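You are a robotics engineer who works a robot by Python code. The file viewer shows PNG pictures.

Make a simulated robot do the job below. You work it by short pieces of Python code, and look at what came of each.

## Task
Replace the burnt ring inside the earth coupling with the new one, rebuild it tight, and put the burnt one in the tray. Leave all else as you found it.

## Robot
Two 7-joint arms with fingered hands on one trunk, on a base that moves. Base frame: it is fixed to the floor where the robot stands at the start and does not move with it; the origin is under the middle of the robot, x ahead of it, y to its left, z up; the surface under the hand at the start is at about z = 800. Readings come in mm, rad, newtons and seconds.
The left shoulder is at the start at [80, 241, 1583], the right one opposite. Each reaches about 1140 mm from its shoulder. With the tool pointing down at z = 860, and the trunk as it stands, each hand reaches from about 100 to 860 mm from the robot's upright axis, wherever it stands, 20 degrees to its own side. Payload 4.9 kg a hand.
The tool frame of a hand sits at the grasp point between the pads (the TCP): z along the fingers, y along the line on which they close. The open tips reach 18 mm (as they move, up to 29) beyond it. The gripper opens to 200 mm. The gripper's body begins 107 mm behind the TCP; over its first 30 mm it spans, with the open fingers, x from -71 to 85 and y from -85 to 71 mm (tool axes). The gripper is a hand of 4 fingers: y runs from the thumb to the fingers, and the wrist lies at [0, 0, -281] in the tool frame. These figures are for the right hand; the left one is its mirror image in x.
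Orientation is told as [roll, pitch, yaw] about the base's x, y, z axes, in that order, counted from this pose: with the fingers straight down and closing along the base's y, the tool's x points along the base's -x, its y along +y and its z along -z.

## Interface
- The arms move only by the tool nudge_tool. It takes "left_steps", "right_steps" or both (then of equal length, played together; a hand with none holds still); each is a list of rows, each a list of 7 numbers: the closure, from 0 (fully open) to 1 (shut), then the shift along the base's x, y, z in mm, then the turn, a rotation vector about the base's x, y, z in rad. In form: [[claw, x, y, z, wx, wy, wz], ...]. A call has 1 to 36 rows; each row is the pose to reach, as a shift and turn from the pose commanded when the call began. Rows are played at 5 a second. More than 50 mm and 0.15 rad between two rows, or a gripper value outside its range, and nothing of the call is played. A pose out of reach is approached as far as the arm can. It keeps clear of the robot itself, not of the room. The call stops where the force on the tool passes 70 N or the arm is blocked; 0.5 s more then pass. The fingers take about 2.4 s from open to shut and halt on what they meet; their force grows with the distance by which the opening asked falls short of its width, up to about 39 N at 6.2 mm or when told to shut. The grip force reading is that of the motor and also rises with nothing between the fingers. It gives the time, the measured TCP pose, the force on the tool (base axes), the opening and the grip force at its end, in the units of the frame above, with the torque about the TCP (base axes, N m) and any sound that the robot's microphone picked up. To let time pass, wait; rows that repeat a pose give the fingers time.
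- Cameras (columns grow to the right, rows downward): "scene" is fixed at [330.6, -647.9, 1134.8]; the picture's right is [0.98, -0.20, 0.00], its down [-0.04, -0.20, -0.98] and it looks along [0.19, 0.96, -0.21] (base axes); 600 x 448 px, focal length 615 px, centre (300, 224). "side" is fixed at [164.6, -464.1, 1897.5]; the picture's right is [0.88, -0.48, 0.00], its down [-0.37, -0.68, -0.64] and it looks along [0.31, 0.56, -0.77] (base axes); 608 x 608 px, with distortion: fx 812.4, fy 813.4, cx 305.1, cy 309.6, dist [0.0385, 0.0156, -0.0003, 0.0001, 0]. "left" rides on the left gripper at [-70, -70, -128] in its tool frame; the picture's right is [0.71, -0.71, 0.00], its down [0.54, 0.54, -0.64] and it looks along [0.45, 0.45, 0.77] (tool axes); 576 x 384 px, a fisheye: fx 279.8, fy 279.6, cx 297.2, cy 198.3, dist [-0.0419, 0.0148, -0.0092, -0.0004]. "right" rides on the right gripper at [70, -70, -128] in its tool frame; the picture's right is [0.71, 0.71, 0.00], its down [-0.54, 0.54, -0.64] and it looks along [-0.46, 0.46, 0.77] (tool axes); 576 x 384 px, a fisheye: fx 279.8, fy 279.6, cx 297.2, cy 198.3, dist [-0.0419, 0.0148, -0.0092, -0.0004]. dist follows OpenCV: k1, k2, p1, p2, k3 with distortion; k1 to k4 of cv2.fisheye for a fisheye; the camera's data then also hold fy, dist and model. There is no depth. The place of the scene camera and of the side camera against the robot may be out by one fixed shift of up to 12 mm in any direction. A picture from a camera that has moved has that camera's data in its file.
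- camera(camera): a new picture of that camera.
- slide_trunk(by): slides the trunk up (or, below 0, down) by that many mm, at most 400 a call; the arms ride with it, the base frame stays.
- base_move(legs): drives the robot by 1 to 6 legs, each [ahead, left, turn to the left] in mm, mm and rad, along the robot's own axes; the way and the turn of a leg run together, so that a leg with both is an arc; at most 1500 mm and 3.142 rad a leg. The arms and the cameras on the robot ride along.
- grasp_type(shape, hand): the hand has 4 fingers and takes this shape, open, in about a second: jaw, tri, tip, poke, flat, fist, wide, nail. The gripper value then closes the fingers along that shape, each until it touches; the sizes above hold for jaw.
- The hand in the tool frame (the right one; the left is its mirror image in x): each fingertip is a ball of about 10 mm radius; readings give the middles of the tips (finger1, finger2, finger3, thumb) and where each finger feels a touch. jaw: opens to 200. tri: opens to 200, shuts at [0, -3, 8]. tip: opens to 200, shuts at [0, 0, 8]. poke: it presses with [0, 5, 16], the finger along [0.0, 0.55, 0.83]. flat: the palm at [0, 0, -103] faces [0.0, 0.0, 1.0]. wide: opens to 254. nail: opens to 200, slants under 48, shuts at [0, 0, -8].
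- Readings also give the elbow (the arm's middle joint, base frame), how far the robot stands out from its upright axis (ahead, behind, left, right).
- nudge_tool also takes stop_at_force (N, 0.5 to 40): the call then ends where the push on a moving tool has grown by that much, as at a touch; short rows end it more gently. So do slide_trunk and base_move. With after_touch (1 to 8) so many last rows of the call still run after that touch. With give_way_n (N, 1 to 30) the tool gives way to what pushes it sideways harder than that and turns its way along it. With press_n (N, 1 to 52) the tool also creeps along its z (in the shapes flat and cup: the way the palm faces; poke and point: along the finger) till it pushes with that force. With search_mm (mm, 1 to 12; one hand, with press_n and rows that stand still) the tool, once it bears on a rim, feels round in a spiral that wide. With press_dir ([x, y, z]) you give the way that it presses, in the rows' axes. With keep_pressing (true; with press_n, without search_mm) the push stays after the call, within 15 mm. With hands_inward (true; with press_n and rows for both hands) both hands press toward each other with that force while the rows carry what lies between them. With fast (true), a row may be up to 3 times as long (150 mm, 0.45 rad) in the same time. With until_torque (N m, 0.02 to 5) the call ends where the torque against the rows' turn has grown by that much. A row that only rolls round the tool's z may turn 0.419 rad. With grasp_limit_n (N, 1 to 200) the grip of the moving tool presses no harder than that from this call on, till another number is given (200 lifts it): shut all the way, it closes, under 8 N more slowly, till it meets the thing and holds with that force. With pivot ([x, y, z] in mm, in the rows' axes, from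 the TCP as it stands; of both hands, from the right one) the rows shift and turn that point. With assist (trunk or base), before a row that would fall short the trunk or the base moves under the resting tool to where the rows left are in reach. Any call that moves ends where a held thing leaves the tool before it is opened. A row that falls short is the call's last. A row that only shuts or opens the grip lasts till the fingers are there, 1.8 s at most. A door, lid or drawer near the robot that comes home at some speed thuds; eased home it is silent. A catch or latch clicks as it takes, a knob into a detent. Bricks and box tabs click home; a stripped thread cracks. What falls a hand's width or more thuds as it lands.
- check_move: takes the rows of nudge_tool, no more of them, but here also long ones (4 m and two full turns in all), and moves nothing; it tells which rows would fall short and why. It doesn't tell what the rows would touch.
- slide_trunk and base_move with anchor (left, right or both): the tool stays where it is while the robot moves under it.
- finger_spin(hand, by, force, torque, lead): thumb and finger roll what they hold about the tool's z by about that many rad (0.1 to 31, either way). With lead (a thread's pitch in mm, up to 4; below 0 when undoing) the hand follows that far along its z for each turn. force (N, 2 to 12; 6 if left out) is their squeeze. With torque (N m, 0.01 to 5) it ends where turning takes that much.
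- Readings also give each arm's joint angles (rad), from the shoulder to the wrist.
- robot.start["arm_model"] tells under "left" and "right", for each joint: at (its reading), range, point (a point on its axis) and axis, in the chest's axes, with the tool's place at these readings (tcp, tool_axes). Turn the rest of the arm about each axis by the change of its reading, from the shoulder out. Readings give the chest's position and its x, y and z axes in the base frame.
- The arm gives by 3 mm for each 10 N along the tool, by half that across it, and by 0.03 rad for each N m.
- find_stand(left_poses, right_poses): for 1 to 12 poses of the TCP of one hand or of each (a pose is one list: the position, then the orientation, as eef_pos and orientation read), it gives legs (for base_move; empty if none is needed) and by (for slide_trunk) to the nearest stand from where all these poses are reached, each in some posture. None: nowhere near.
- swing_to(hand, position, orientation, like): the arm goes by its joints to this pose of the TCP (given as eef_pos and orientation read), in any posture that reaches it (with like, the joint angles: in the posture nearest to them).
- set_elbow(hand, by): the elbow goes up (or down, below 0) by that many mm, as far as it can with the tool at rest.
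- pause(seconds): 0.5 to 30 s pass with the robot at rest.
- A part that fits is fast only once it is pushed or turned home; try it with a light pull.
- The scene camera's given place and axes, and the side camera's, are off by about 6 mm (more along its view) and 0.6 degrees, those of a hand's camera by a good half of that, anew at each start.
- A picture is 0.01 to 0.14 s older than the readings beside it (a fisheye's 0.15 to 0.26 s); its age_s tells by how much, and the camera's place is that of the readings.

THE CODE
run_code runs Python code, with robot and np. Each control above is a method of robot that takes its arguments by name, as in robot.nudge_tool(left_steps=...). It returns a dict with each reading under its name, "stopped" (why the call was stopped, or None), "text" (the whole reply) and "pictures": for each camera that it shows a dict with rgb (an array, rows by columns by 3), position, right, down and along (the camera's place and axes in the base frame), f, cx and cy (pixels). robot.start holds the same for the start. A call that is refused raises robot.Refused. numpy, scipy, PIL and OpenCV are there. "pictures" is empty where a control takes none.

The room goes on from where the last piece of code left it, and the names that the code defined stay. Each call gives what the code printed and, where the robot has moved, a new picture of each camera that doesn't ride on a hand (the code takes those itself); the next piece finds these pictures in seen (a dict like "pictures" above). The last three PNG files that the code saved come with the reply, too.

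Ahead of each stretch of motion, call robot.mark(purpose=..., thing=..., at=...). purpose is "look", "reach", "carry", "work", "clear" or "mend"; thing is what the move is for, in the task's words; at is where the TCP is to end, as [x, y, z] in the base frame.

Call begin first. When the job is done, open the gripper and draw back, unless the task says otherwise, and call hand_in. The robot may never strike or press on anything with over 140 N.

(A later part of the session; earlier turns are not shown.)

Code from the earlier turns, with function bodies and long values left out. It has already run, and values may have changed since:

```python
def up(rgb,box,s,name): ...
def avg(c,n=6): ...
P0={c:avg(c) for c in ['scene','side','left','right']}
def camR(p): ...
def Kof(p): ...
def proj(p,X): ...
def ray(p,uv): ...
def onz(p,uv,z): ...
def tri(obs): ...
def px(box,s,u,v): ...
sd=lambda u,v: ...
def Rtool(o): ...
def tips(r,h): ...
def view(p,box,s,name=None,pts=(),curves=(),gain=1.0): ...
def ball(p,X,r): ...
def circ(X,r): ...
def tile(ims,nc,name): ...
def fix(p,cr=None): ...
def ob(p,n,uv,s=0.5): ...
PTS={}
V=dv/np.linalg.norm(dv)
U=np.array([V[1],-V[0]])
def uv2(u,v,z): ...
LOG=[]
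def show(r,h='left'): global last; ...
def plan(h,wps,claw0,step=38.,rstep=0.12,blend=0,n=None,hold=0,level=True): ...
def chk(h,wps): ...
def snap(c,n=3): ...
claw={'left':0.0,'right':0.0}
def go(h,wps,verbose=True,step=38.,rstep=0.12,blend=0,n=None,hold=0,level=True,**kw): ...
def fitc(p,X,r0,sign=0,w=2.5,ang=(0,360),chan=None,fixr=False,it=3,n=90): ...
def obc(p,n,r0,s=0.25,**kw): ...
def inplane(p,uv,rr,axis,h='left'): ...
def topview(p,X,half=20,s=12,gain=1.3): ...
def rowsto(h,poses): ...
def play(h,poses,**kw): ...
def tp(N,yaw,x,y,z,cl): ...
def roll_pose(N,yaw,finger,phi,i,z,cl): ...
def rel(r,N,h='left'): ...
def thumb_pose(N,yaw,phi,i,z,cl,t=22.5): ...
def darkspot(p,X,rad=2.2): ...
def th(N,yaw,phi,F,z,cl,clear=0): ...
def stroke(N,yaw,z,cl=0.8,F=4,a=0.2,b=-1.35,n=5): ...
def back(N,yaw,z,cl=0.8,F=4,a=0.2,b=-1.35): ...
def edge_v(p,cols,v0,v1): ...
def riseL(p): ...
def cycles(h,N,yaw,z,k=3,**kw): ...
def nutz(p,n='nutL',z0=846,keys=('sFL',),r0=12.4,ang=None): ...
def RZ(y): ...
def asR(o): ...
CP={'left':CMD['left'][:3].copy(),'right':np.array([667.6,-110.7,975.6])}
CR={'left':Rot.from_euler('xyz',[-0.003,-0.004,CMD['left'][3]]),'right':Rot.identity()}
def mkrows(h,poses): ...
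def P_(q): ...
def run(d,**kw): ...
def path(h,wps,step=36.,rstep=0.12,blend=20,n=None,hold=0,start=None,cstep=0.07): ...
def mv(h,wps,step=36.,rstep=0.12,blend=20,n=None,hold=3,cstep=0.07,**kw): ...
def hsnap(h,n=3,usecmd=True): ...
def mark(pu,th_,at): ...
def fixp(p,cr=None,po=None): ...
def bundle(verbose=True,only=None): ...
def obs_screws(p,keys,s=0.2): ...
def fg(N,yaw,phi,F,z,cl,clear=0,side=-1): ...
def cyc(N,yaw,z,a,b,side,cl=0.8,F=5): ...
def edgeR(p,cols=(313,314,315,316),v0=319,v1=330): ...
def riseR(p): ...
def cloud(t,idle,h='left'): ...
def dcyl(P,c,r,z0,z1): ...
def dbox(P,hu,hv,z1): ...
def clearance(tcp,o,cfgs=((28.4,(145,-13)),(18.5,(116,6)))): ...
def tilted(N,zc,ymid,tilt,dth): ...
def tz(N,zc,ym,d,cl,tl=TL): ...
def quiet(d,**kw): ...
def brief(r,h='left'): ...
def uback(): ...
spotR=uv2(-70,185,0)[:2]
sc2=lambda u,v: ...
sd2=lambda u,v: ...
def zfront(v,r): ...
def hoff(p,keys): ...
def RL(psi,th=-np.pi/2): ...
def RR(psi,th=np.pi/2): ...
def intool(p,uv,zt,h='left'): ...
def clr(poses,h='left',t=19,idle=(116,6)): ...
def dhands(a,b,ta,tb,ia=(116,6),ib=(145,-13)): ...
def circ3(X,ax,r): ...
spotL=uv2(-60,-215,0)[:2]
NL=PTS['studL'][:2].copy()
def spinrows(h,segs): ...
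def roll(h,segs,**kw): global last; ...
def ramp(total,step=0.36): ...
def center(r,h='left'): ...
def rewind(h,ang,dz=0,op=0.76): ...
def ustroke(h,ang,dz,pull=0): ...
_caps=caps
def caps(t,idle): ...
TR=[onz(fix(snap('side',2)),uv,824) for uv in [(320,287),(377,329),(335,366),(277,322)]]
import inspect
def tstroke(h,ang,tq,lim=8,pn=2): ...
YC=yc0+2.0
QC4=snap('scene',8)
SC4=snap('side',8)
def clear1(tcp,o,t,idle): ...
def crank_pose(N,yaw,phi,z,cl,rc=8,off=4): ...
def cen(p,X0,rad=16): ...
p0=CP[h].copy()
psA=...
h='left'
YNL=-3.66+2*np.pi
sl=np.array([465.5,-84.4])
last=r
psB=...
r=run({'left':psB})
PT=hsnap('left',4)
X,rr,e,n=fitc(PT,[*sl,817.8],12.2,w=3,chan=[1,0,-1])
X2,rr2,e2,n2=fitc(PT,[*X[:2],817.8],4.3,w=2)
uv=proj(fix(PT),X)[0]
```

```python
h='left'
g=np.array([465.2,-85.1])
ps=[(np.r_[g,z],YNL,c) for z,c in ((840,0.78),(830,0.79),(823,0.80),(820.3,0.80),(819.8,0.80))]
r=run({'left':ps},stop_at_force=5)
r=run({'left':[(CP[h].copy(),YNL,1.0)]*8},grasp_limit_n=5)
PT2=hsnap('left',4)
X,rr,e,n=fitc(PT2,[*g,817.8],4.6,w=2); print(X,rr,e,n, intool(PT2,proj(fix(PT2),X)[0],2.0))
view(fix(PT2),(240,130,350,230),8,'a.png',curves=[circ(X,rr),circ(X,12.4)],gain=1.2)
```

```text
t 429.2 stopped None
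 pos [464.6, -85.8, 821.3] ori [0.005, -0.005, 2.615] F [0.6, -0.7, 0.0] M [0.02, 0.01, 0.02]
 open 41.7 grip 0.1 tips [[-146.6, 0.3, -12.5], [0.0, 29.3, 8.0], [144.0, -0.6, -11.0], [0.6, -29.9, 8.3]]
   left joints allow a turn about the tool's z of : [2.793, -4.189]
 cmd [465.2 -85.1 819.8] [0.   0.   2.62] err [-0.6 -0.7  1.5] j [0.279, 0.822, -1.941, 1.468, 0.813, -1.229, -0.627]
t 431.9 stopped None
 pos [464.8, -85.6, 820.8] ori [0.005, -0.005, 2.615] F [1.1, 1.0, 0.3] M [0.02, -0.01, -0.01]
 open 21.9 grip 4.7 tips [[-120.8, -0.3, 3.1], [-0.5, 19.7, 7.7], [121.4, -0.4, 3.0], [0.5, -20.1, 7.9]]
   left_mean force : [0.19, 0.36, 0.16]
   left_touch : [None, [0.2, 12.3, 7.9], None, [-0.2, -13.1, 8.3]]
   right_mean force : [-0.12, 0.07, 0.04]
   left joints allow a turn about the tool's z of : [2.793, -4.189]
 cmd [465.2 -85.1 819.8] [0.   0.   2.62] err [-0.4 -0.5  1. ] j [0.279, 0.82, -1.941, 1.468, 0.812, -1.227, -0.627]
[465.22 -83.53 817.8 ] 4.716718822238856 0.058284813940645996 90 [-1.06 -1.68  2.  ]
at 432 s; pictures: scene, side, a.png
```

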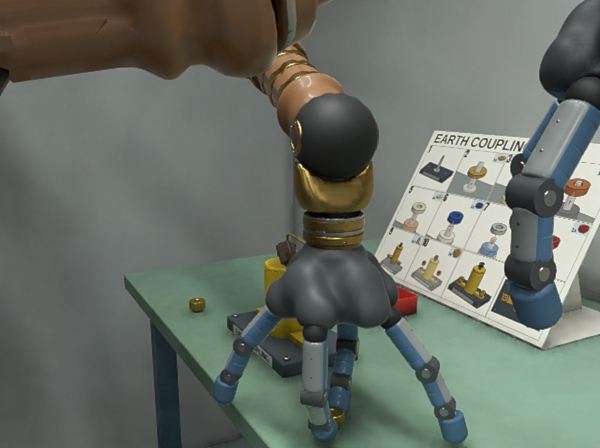

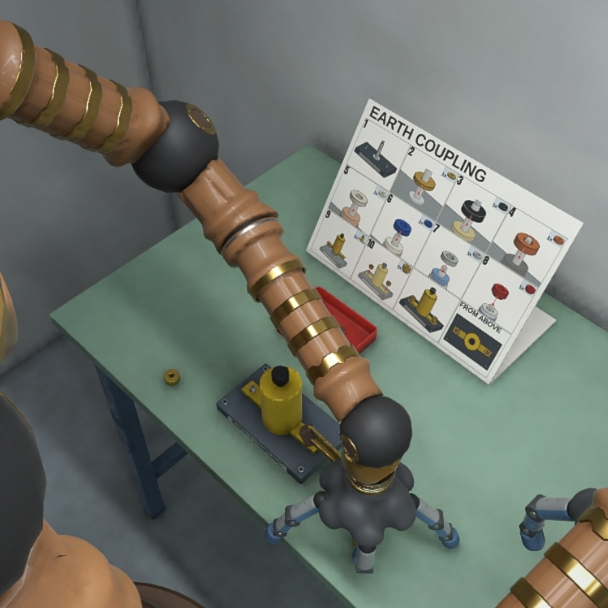

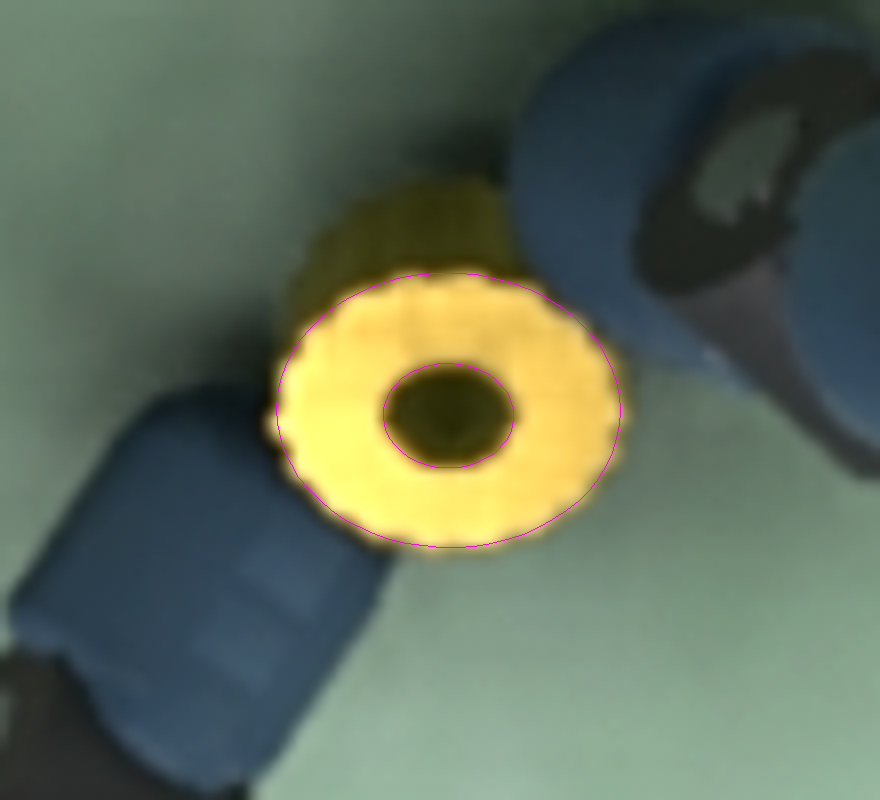

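```python
h='left'
tg=np.r_[NL,862.]
mark('carry','thumb nut of the left stud',[*NL,851])
ps=[(np.r_[g,819.8],YNL,1.0),(np.r_[g,823],YNL,1.0),(np.r_[g,831],YNL,1.0)]
ps+=path(h,[(np.r_[g,875],YNL,1.0),(np.array([455,10,960.]),YNL,1.0),(np.array([448,90,980.]),YNL,1.0),(np.r_[NL+8*V,978],YNL-0.04,1.0),(np.r_[NL+8*V,890],YNL-0.04,1.0),(tg,YNL,1.0)],step=32,blend=22,hold=4,start=(np.r_[g,831],RZ(YNL),1.0))
print(len(ps)); t=robot.check_move(left_steps=mkrows('left',[P_(p) for p in ps]))['text']; print(t)
cl_=[clearance(p,o,cfgs=((19.5,(118,5)),))[:2].round(0).tolist() for p,o,c in map(P_,ps)]; print(cl_)
assert t.startswith('every') and np.min(cl_)>=5
r=run({'left':ps},grasp_limit_n=9)
PT3=hsnap('left',4); QT3=snap('scene',8); ST3=snap('side',8)
view(fix(PT3),(0,0,576,384),2,'c.png',pts=[PTS[k] for k in ('sFL','sFR','sNL','sNR')])
X,rr,e,n=fitc(PT3,[*NL,860],4.6,w=2); print(X,rr,e,n, intool(PT3,proj(fix(PT3),X)[0],2.0))
view(fix(PT3),(240,110,350,230),8,'a.png',curves=[circ(X,rr),circ(X,12.4),circ([*NL,827.3],5),circ([*NL,836.7],3)],gain=1.2)
view(fix(QT3),(235,265,300,330),14,'b.png',curves=[circ([*NL,860],12.4),circ([*NL,846.7],12.4)])
```

```text
25
every row is in reach
left fingertips at the last pose, as now bent (base frame): [[336.0, 264.0, 860.0], [430.0, 185.0, 855.0], [546.0, 141.0, 859.0], [451.0, 220.0, 854.0]]
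[[89.0, 102.0], [91.0, 102.0], [94.0, 103.0], [97.0, 105.0], [110.0, 113.0], [119.0, 114.0], [103.0, 112.0], [91.0, 97.0], [78.0, 85.0], [66.0, 67.0], [51.0, 46.0], [45.0, 29.0], [46.0, 20.0], [45.0, 21.0], [45.0, 26.0], [49.0, 42.0], [33.0, 37.0], [18.0, 33.0], [14.0, 31.0], [8.0, 27.0], [6.0, 25.0], [6.0, 25.0], [6.0, 25.0], [6.0, 25.0], [6.0, 25.0]]
t 437.0 stopped None
 pos [441.2, 203.5, 861.9] ori [0.007, -0.003, 2.61] F [-0.7, -0.3, -1.2] M [-0.01, 0.0, 0.02]
 open 21.8 grip 9.1 tips [[-115.7, 0.2, 5.3], [-0.4, 18.8, 7.6], [116.5, 0.6, 5.6], [-0.1, -19.6, 7.1]]
   left_mean force : [0.09, -0.14, -0.87]
   left_touch : [None, [0.3, 12.5, 8.2], None, [0.1, -13.1, 7.1]]
   right_mean force : [0.1, 0.1, 0.09]
   left joints allow a turn about the tool's z of : [2.443, -4.538]
 cmd [440.15 202.3  862.  ] [0.   0.   2.62] err [ 1.05  1.2  -0.1 ] j [0.993, 1.082, -2.337, 1.906, 0.784, -1.131, -0.805]
[440.2  204.07 860.  ] 4.691023224007929 0.10034968363877672 90 [-0.68 -1.37  2.  ]
at 437 s; pictures: scene, side, c.png, a.png, b.png
```

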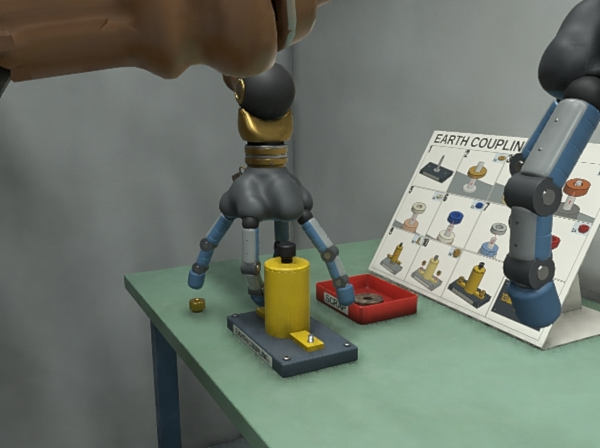

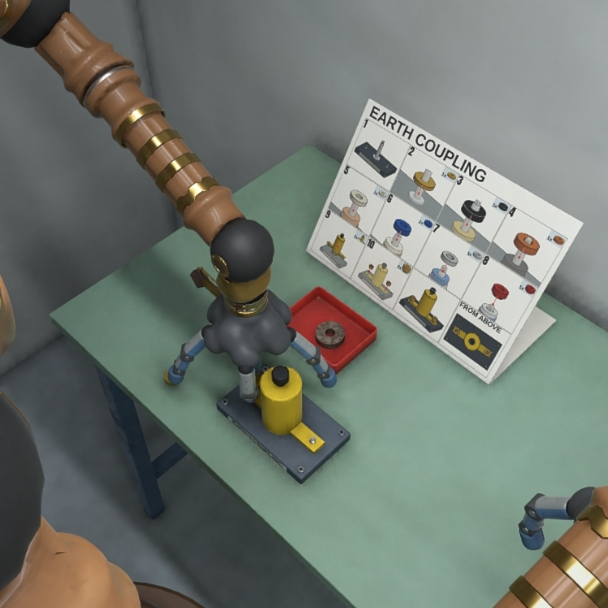

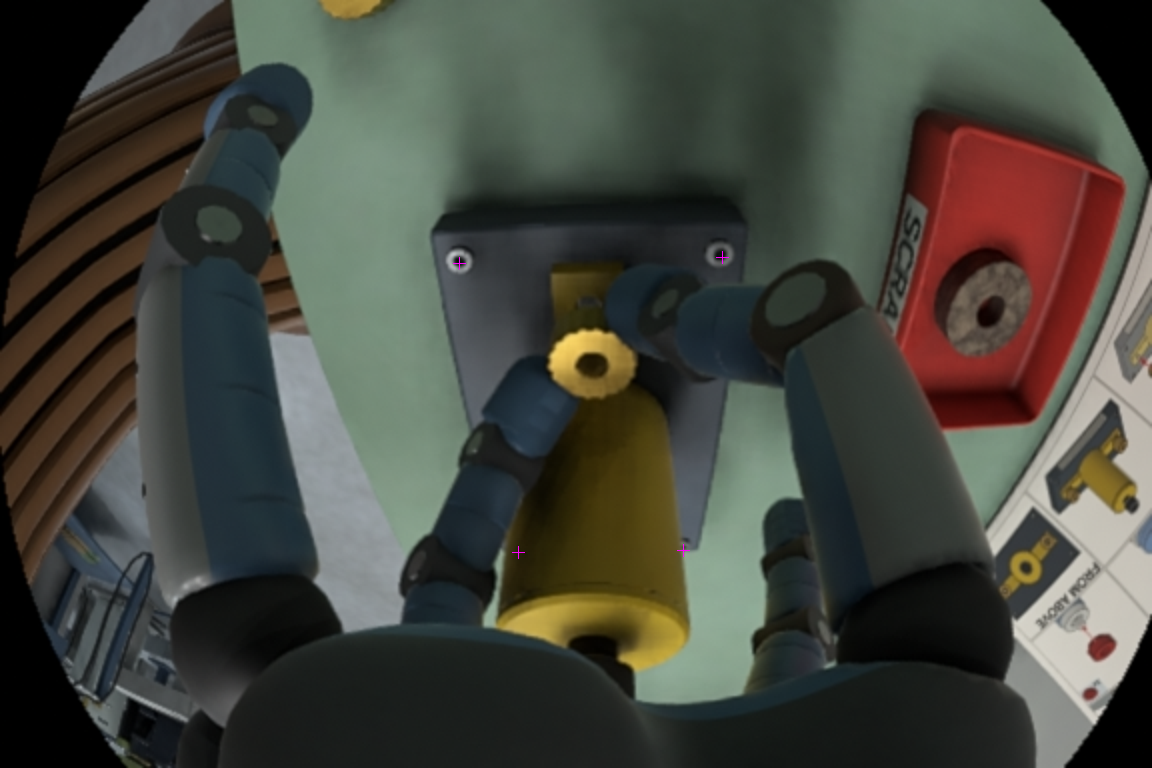

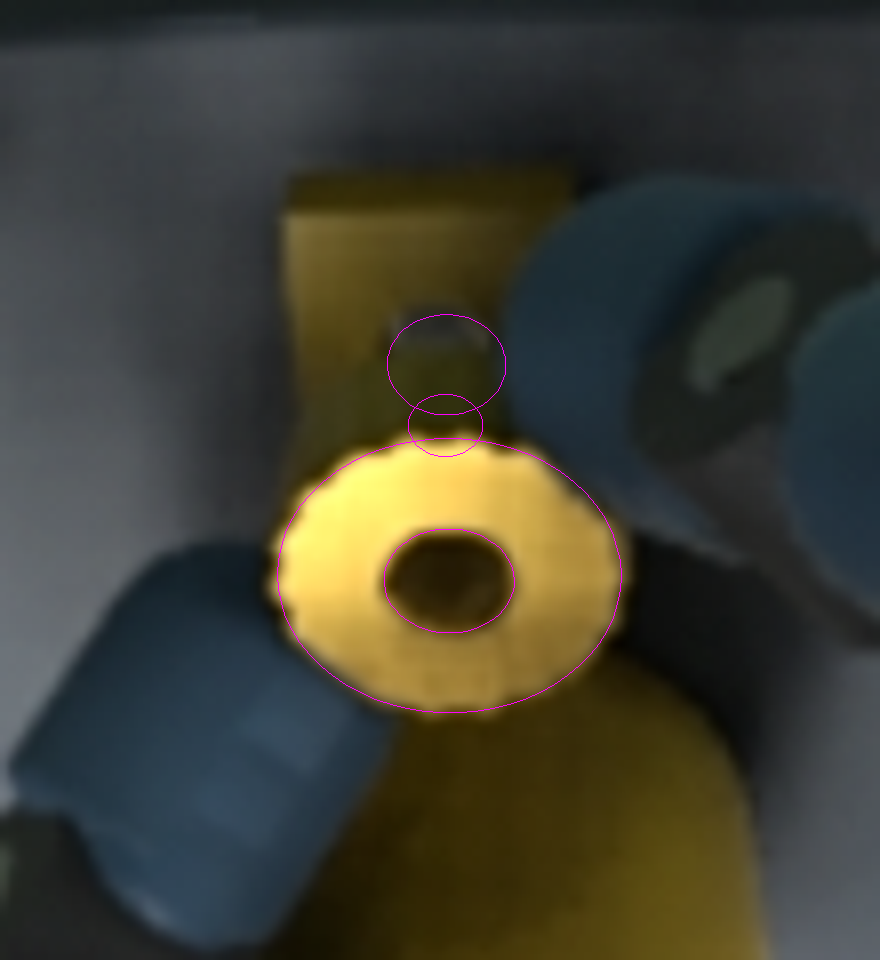

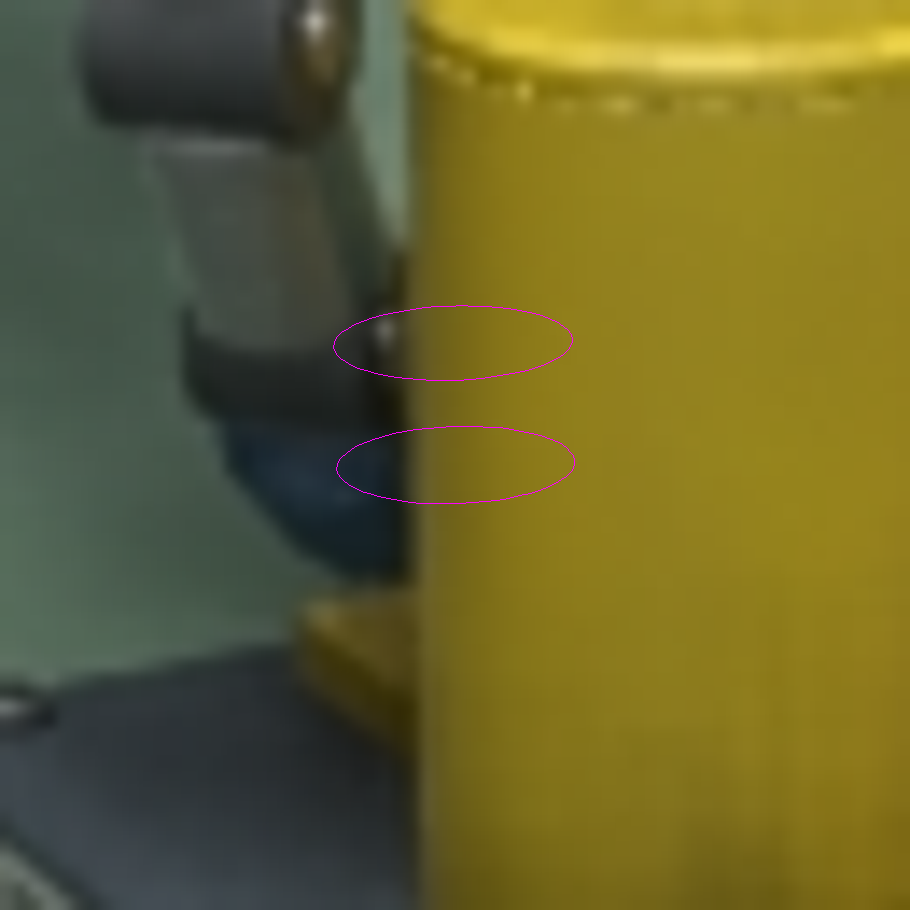

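```python
o=hoff(PT3,['sNL','sFL']); print(o)
for zt in (859,859.5,860):
    X,rr,e,n=fitc(PT3,[*NL,zt],4.6,w=2); print(zt,X[:2]+o-NL,rr)
    X,rr,e,n=fitc(PT3,[*NL,zt],12.4,w=1.5,chan=[1,1,-1]); print(zt,X[:2]+o-NL,rr)
X,rr,e,n=fitc(PT2,[*g,817.8],12.4,w=1.5,chan=[1,1,-1]); print(X,rr)
# tray and the other nut against the idle fingers
print(TR, tips(last,'left'))
```

```text
[('sNL', [-0.57, 0.96], -143), ('sFL', [-1.23, 0.81], -87)]
[ 0.9  -0.88]
859 [1.13 0.15] 4.7276172437778685
859 [1.15 0.19] 12.460293145473432
859.5 [1.04 0.52] 4.709323905831973
859.5 [1.06 0.55] 12.412012582180925
860 [0.95 0.88] 4.691023224007929
860 [0.97 0.92] 12.365386984130312
[465.16 -83.55 817.8 ] 12.330716102044832
[array([640.38, 339.97, 824.  ]), array([678.27, 212.78, 824.  ]), array([578.3 , 181.12, 824.  ]), array([538.13, 306.94, 824.  ])] [[341.33 261.95 856.95]
 [431.28 187.46 854.43]
 [541.28 143.9  855.95]
 [451.01 220.41 854.66]]
at 437 s; pictures: none, as the robot has not moved
```

```python
h='left'
nl=NL-np.array([1.0,0.4])
ps=[(np.r_[nl,z],YNL+0.02,1.0) for z in (860.5,859,857.5,856,854.5,853,852,851,850,849,848.5,848.5,848.5)]
r=run({'left':ps},stop_at_force=3)
PT4=hsnap('left',4)
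o=hoff(PT4,['sNL','sFL'])
X,rr,e,n=fitc(PT4,[*NL,CP[h][2]-2.6],4.6,w=2); print(X[:2]+o-NL,rr,e,n, intool(PT4,proj(fix(PT4),X)[0],2.0))
view(fix(PT4),(240,110,350,230),8,'a.png',curves=[circ(X,rr),circ(X,12.4),circ([*NL,827.3],5),circ([*NL,836.7],3)],gain=1.2)
```

```text
t 439.4 stopped stopped in row 9 (left hand): the force on the tool changed by as much as was asked; the commanded pose now lies on the row's line, as far along as the tool got
 pos [437.9, 202.3, 852.3] ori [0.008, -0.006, 2.628] F [0.5, -1.1, -2.5] M [0.0, -0.01, -0.01]
 open 21.8 grip 8.7 tips [[-115.7, 0.2, 5.3], [-0.4, 18.8, 7.6], [116.5, 0.6, 5.6], [-0.1, -19.6, 7.1]]
   left_touch : [None, [-0.1, 12.1, 8.3], None, [0.8, -13.6, 7.3]]
   left joints allow a turn about the tool's z of : [2.443, -4.538]
   stopped in row 9 (left hand) : the force on the tool changed by as much as was asked; the commanded pose now lies on the row's line, as far along as the tool got
 cmd [439.15 201.9  852.3 ] [0.   0.   2.64] err [-1.25  0.4   0.  ] j [0.995, 1.063, -2.344, 1.881, 0.773, -1.121, -0.798]
[('sNL', [-0.66, 0.47], -162), ('sFL', [-0.75, 0.57], -90)]
[0.35 0.07] 4.8452592158943855 0.10058925119295381 90 [-0.35 -1.48  2.  ]
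at 439 s; pictures: scene, side, a.png
```

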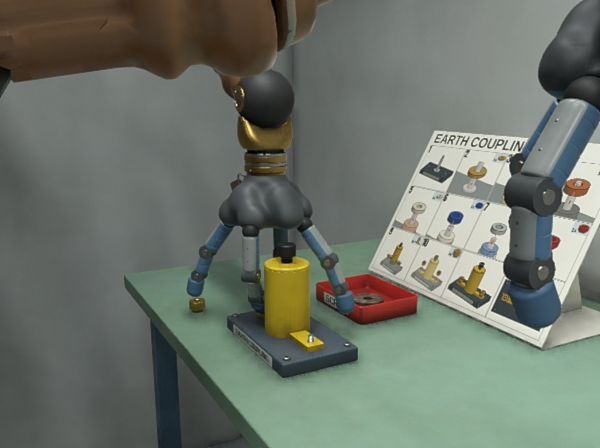

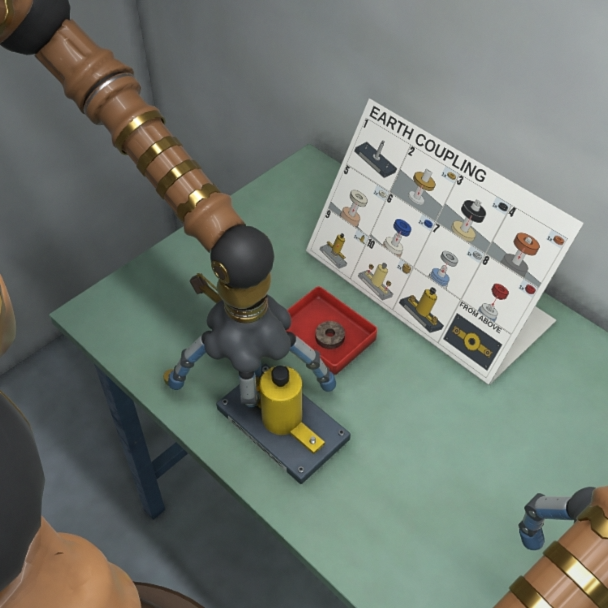

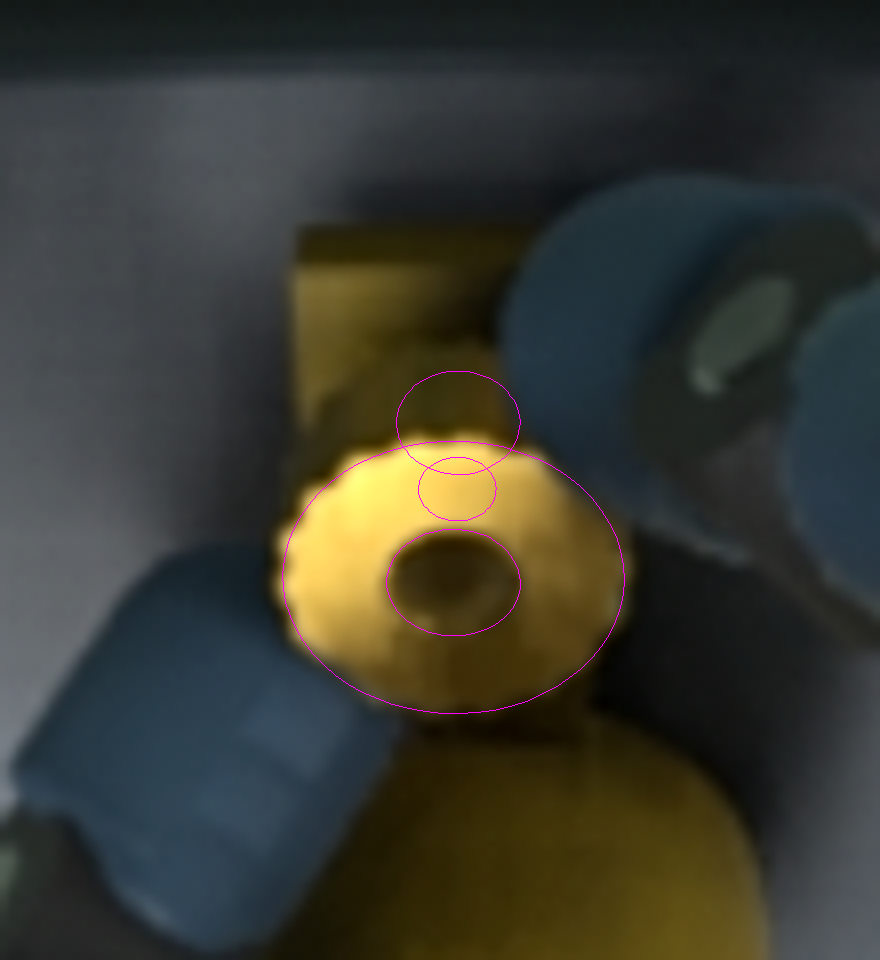

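```python
h='left'
mark('work','thumb nut of the left stud',[*NL,848])
y0=YNL+0.02; z0=CP[h][2]
ps=[(np.r_[nl,z0-1.3],y0,1.0)]+[(np.r_[nl,z0-1.5],y0-a,1.0) for a in (0.04,0.10,0.16,0.19)]+[(np.r_[nl,z0-1.5],y0-0.19,1.0)]*2
r=quiet({'left':ps}); brief(r)
r=quiet({'left':[(np.r_[nl,z0+0.9],y0-0.19,1.0)]*5}); brief(r)
PT5=hsnap('left',4)
view(fix(PT5),(240,110,350,230),8,'a.png',gain=1.2)
```

```text
t 440.8 None pos [439.4, 203.2, 851.1] Fm [-0.06, -1.18, 1.96] F [0.8, -0.5, 1.6] M [-0.04, 0.03, 0.02] op 22.0 touch [None, [0.4, 12.2, 7.5], None, [-0.4, -12.1, 6.8]] {}
t 442.1 None pos [439.6, 202.6, 852.5] Fm [0.18, -1.63, -2.53] F [0.2, -1.7, -2.5] M [-0.03, 0.05, 0.03] op 21.6 touch [None, [-0.3, 11.6, 8.6], None, [-0.4, -11.8, 7.0]] {}
at 442 s; pictures: scene, side, a.png
```

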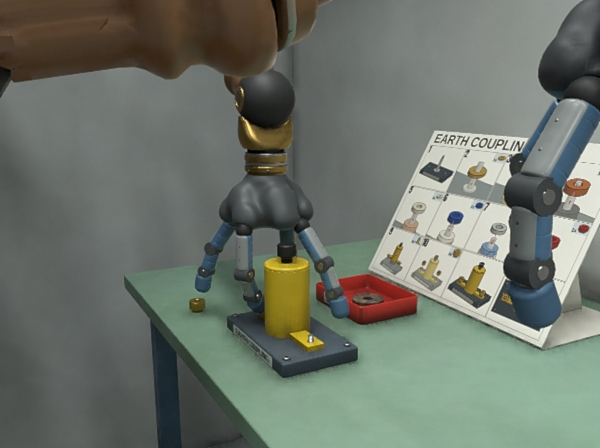

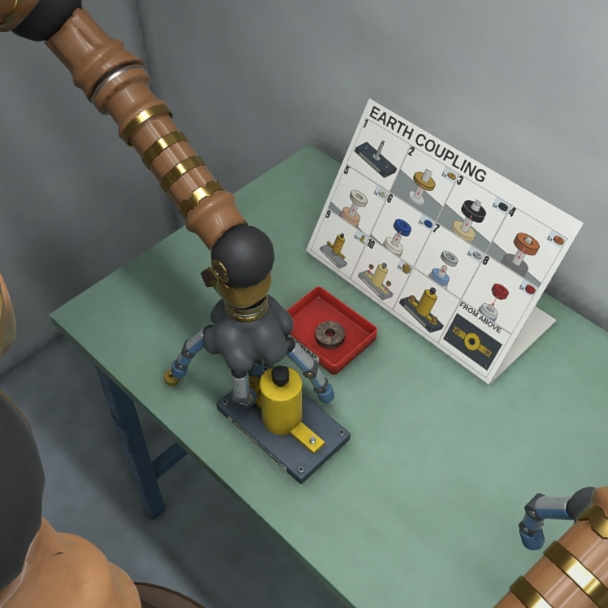

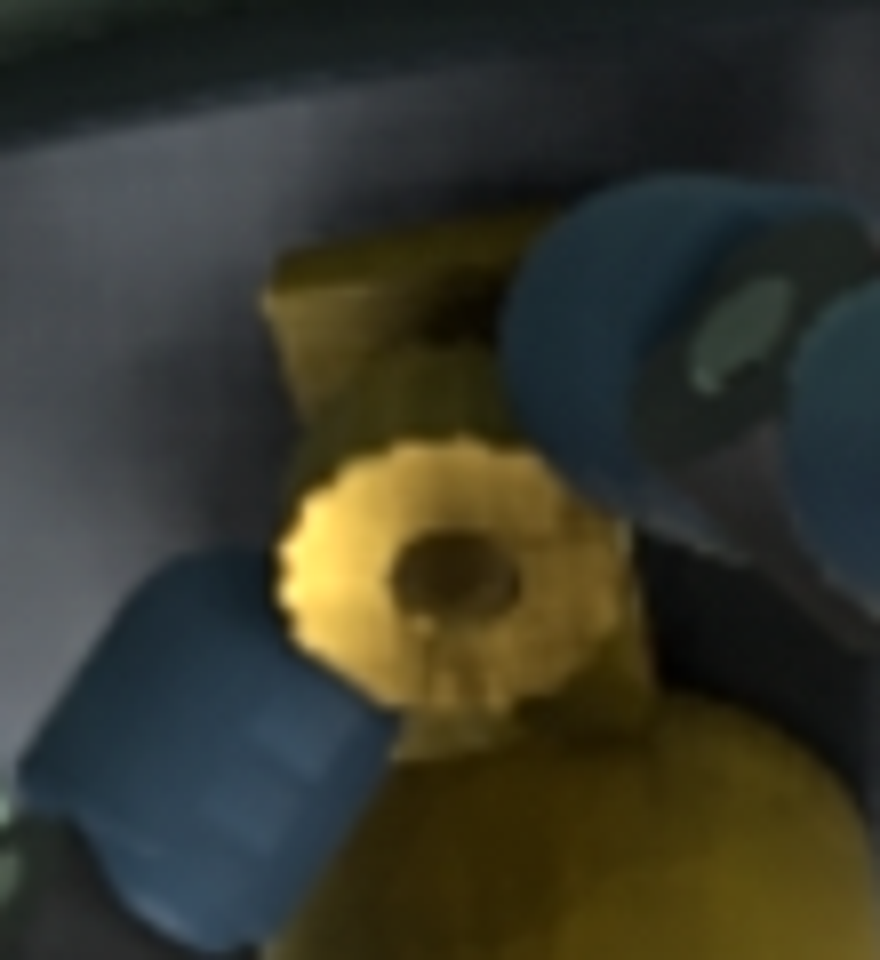

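```python
h='left'
nl=nl+np.array([0.1,-0.8])
def pstroke(N,z,ya,yb,dz=-0.8,op=0.82):
    ps=[(np.r_[N,z],yb,op),(np.r_[N,z],(ya+yb)/2,op),(np.r_[N,z],ya,op)]+[(np.r_[N,z],ya,1.0)]*3
    ps+=[(np.r_[N,z+dz],ya+(yb-ya)*f,1.0) for f in (0.25,0.65,1,1)]
    return ps
ps=[(np.r_[nl,z0-0.6],y0-0.19,1.0)]+pstroke(nl,z0-0.6,y0,y0-0.19)+pstroke(nl,z0-0.6,y0,y0-0.19)
r=quiet({'left':ps},grasp_limit_n=9); brief(r)
r=quiet({'left':[(np.r_[nl,z0+1.6],y0-0.19,1.0)]*5}); brief(r)
PT6=hsnap('left',4)
o=hoff(PT6,['sNL','sFL'])
for zt in (848,848.5,849,849.5):
    X,rr,e,n=fitc(PT6,[*NL,zt],12.4,w=1.5,chan=[1,1,-1],ang=(0,360)); print(zt,(X[:2]+o-NL)@U,(X[:2]+o-NL)@V,rr)
view(fix(PT6),(240,110,350,230),8,'a.png',gain=1.2,curves=[circ(X,rr)])
```

```text
t 450.8 None pos [439.5, 201.5, 850.4] Fm None F [0.0, 1.4, -0.1] M [0.01, -0.04, 0.04] op 20.3 touch [None, [2.1, 13.1, 8.3], None, [-2.1, -13.2, 8.1]] {}
t 451.9 None pos [439.0, 202.4, 851.6] Fm [1.03, 1.74, -5.0] F [0.7, 1.8, -4.1] M [-0.02, 0.0, 0.05] op 20.1 touch [None, [1.2, 12.1, 7.3], None, [-0.9, -12.8, 9.2]] {}
[('sNL', [-0.54, -0.75], -154), ('sFL', [0.09, -0.76], -76)]
848 -0.07606728280949568 -1.3773081740019006 12.749417353979414
848.5 0.0028107574914179507 -1.0055582572372346 12.709818775542349
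849 0.09649799956480991 -0.6328006066914396 12.671298252815976
849.5 0.16912377329510458 -0.2687255082638932 12.622642384372483
at 452 s; pictures: scene, side, a.png
```

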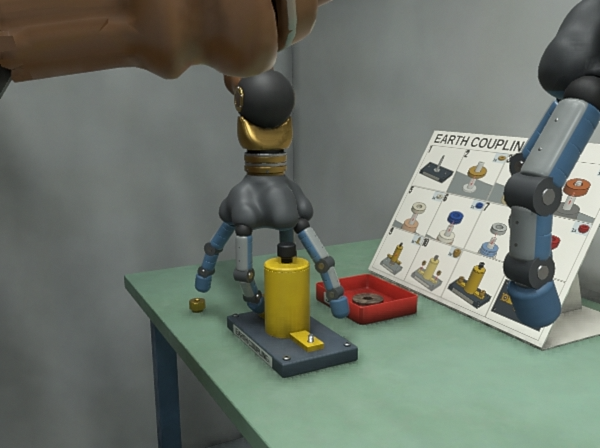

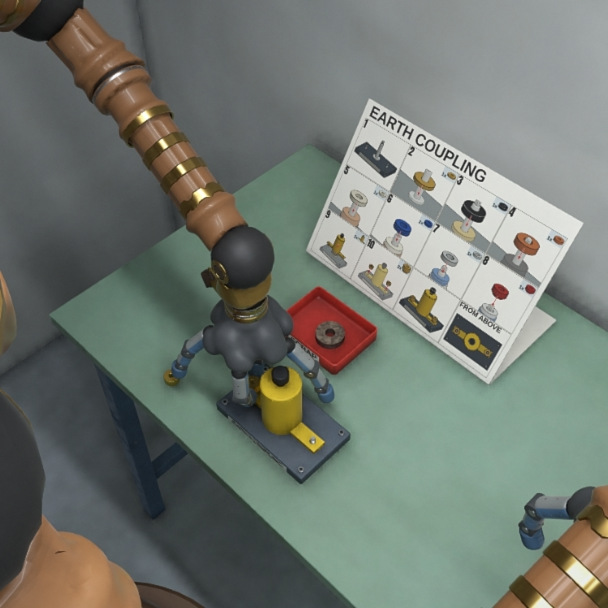

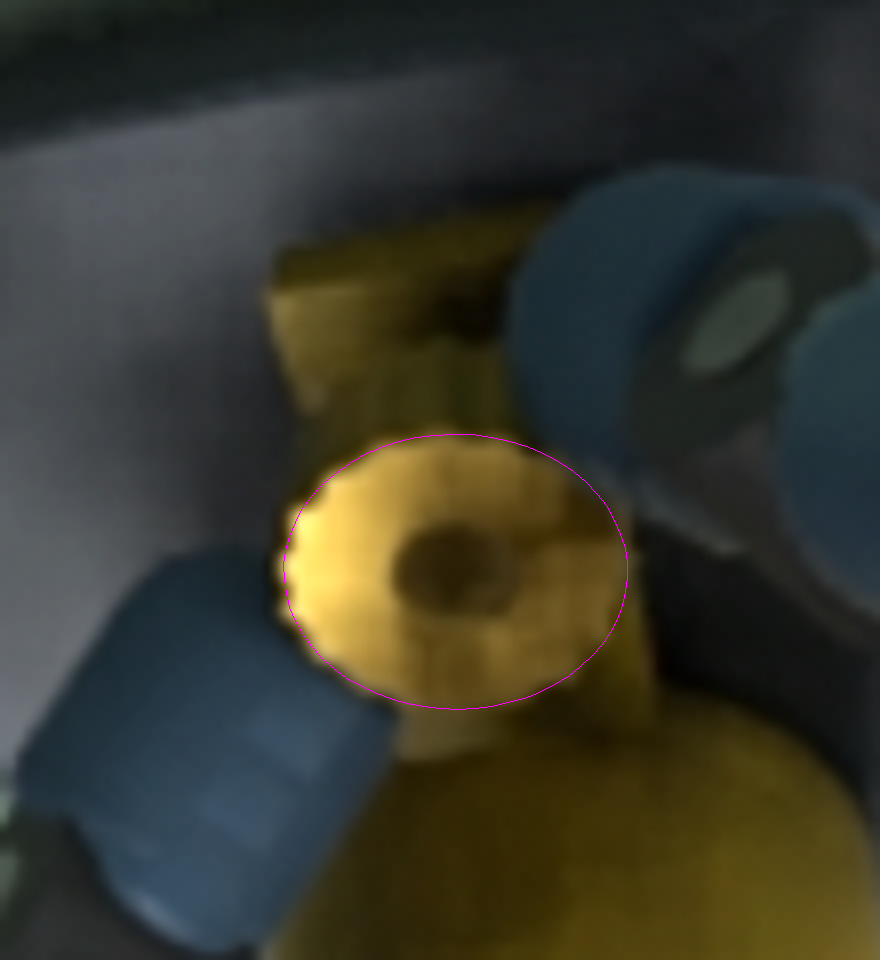

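```python
h='left'
NLc=np.array([439.3,201.5])
YCR=-4.08+2*np.pi
ph0=np.radians(60)
zc=CP[h][2]
pk=crank_pose(NLc,YCR,ph0,874,0.8,rc=8.5,off=0)
ps=[(np.r_[nl,zc-1.8],y0-0.19,1.0),(np.r_[nl,zc-1.8],y0-0.19,0.8)]
ps+=path(h,[(np.r_[nl,874],y0-0.19,0.8),pk,(pk[0]-[0,0,3.5],YCR,0.8)],step=14,blend=6,start=(np.r_[nl,zc-1.8],RZ(y0-0.19),0.8))
print(len(ps),[clearance(p,o,cfgs=((30,(145,-13)),))[0].round(0) for p,o,c in map(P_,ps)])
r=quiet({'left':ps})
r=run({'left':[ps[-1]]*6},press_n=7)
PT7=hsnap('left',4); QT7=snap('scene',8)
view(fix(PT7),(180,110,350,250),6,'a.png',gain=1.2,curves=[circ([*NLc,849.3],12.4)])
view(fix(QT7),(235,265,300,330),14,'b.png',curves=[circ([*NL,849],12.4)])
print(riseL(QT7))
```

```text
9 [np.float64(10.0), np.float64(10.0), np.float64(11.0), np.float64(13.0), np.float64(13.0), np.float64(15.0), np.float64(20.0), np.float64(23.0), np.float64(23.0)]
t 456.3 stopped None
 pos [466.9, 226.4, 868.4] ori [0.016, -0.004, 2.195] F [-1.0, -1.3, 9.1] M [-0.17, 0.19, 0.0]
 open 39.7 grip 0.1 tips [[-146.1, 0.1, -12.9], [0.3, 28.4, 8.2], [144.4, -0.2, -11.5], [0.0, -30.1, 7.7]]
   left_mean force : [-1.0, -0.69, 5.27]
   left_touch : [None, [1.4, 26.4, 19.0], None, None]
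   right_mean force : [-0.07, -0.18, 0.03]
   left joints allow a turn about the tool's z of : [1.92, -5.061]
 cmd [467.75 226.59 868.4 ] [0.  0.  2.2] err [-0.85 -0.19  0.  ] j [0.899, 1.213, -2.377, 1.862, 0.902, -0.99, -1.197]
rise [1.5  1.66 1.44 1.11] 1.429793745083989
1.429793745083989
at 456 s; pictures: scene, side, a.png, b.png
```

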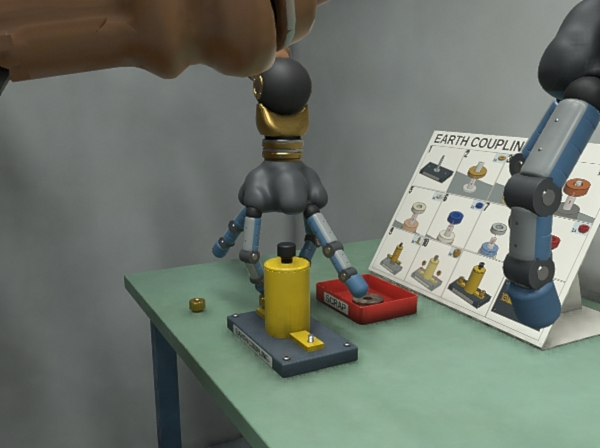

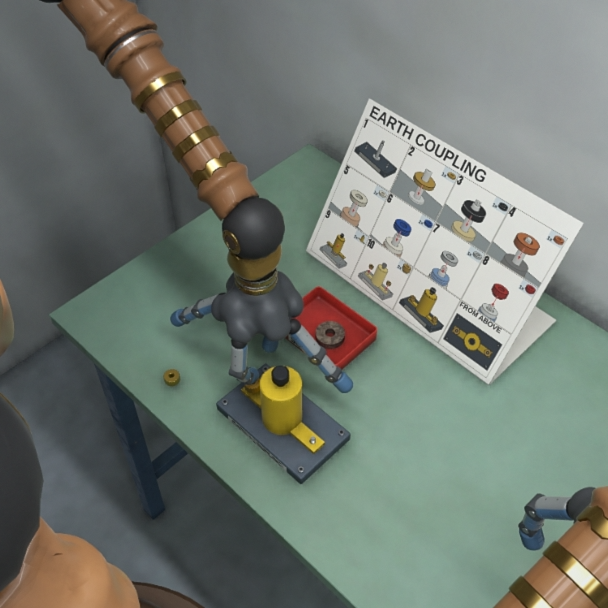

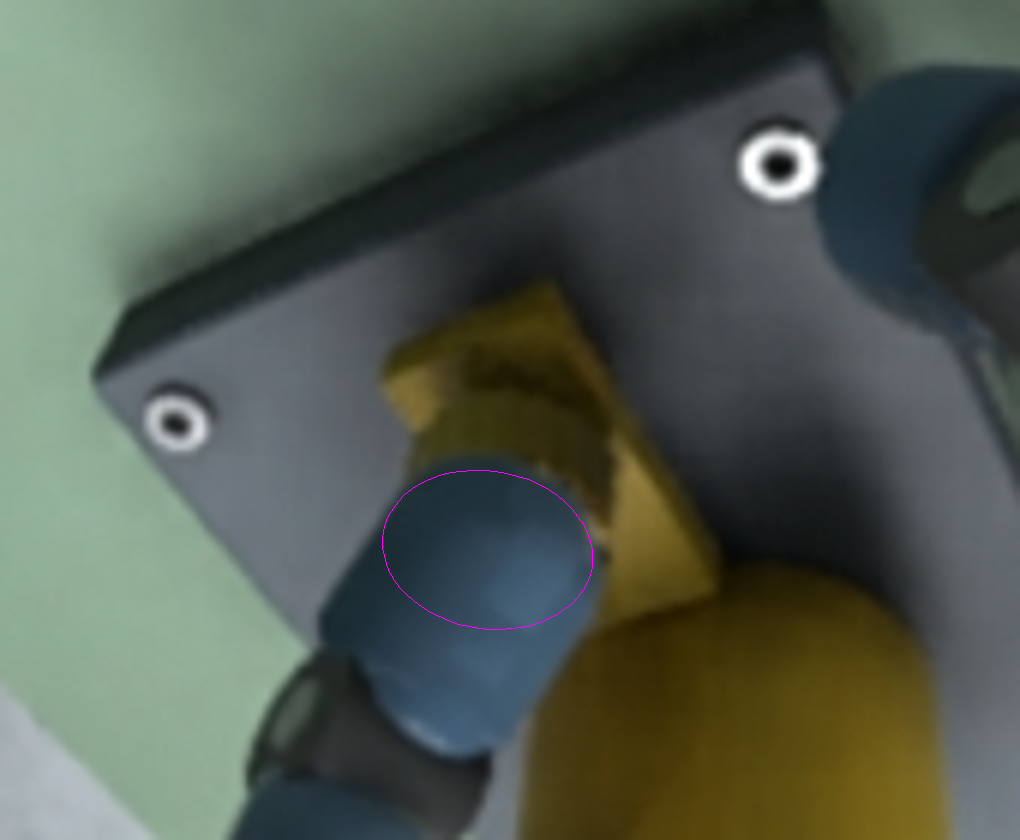

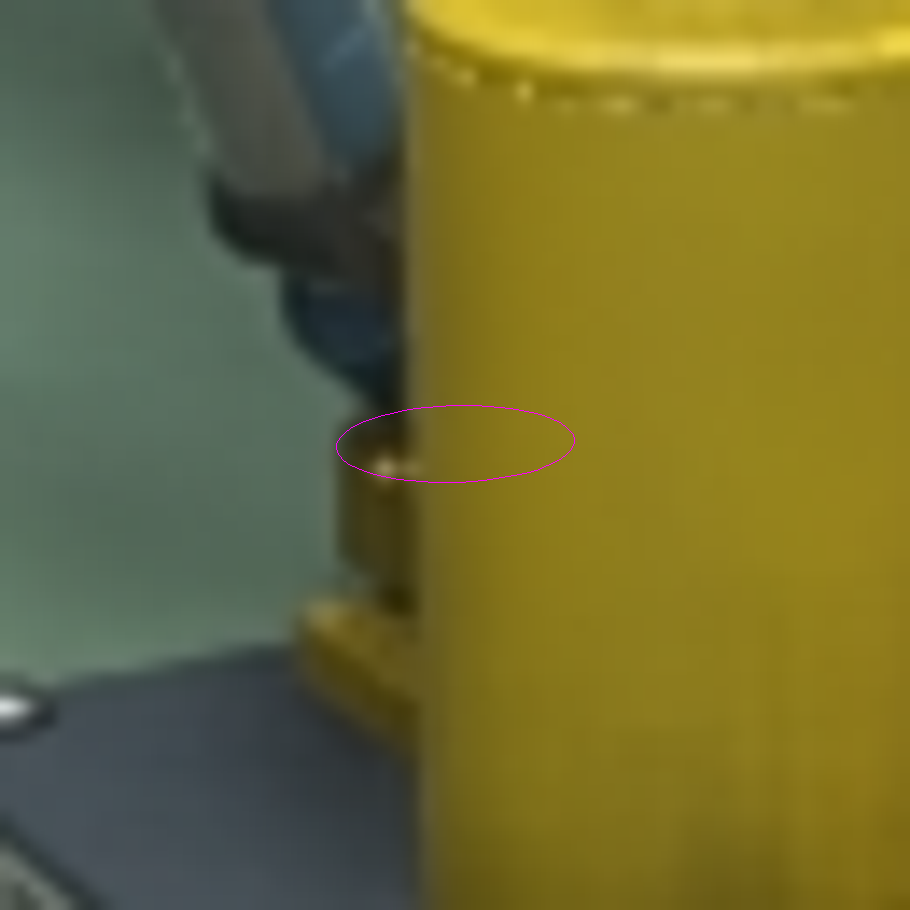

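```python
h='left'
def orbit(N,yaw,ph,turns,z,n=15,rc=9.4,off=-3,cl=0.8):
    m=int(round(turns*n)); return [crank_pose(N,yaw,ph-2*np.pi*(i+1)/n,z,cl,rc,off) for i in range(m)]
ph=np.radians(50)
ps=orbit(NLc,YCR,ph,2,CP[h][2]); ps+=[ps[-1]]*2
print(np.min([clearance(p,o,cfgs=((30,(145,-13)),)) for p,o,c in map(P_,ps)],0))
r=run({'left':ps},press_n=8)
PT8=hsnap('left',4); QT8=snap('scene',8)
tile([view(fix(p),(190,120,330,240),6,gain=1.6) for p in (PT7,PT8)],2,'a.png')
tile([view(fix(p),(245,280,280,320),16,gain=1.4) for p in (QT7,QT8,P0['scene'])],3,'b.png')
```

```text
[10.81 20.1  21.6  28.9  47.9 ]
t 463.2 stopped None
 pos [466.6, 223.0, 871.5] ori [0.021, 0.002, 2.196] F [0.3, -4.2, 8.8] M [-0.24, 0.27, 0.12]
 open 40.3 grip 0.1 tips [[-146.1, 0.1, -12.9], [-0.3, 35.0, 10.7], [144.4, -0.2, -11.5], [0.0, -30.1, 7.7]]
   left_mean force : [0.5, -2.93, 10.96]
   left_touch : [None, [-5.7, 33.2, 21.5], None, None]
   right_mean force : [0.25, -0.3, 0.07]
   left joints allow a turn about the tool's z of : [2.094, -5.061]
 cmd [467.12 224.66 871.5 ] [0.  0.  2.2] err [-0.52 -1.66  0.  ] j [0.897, 1.215, -2.374, 1.868, 0.908, -0.984, -1.194]
at 463 s; pictures: scene, side, a.png, b.png
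```

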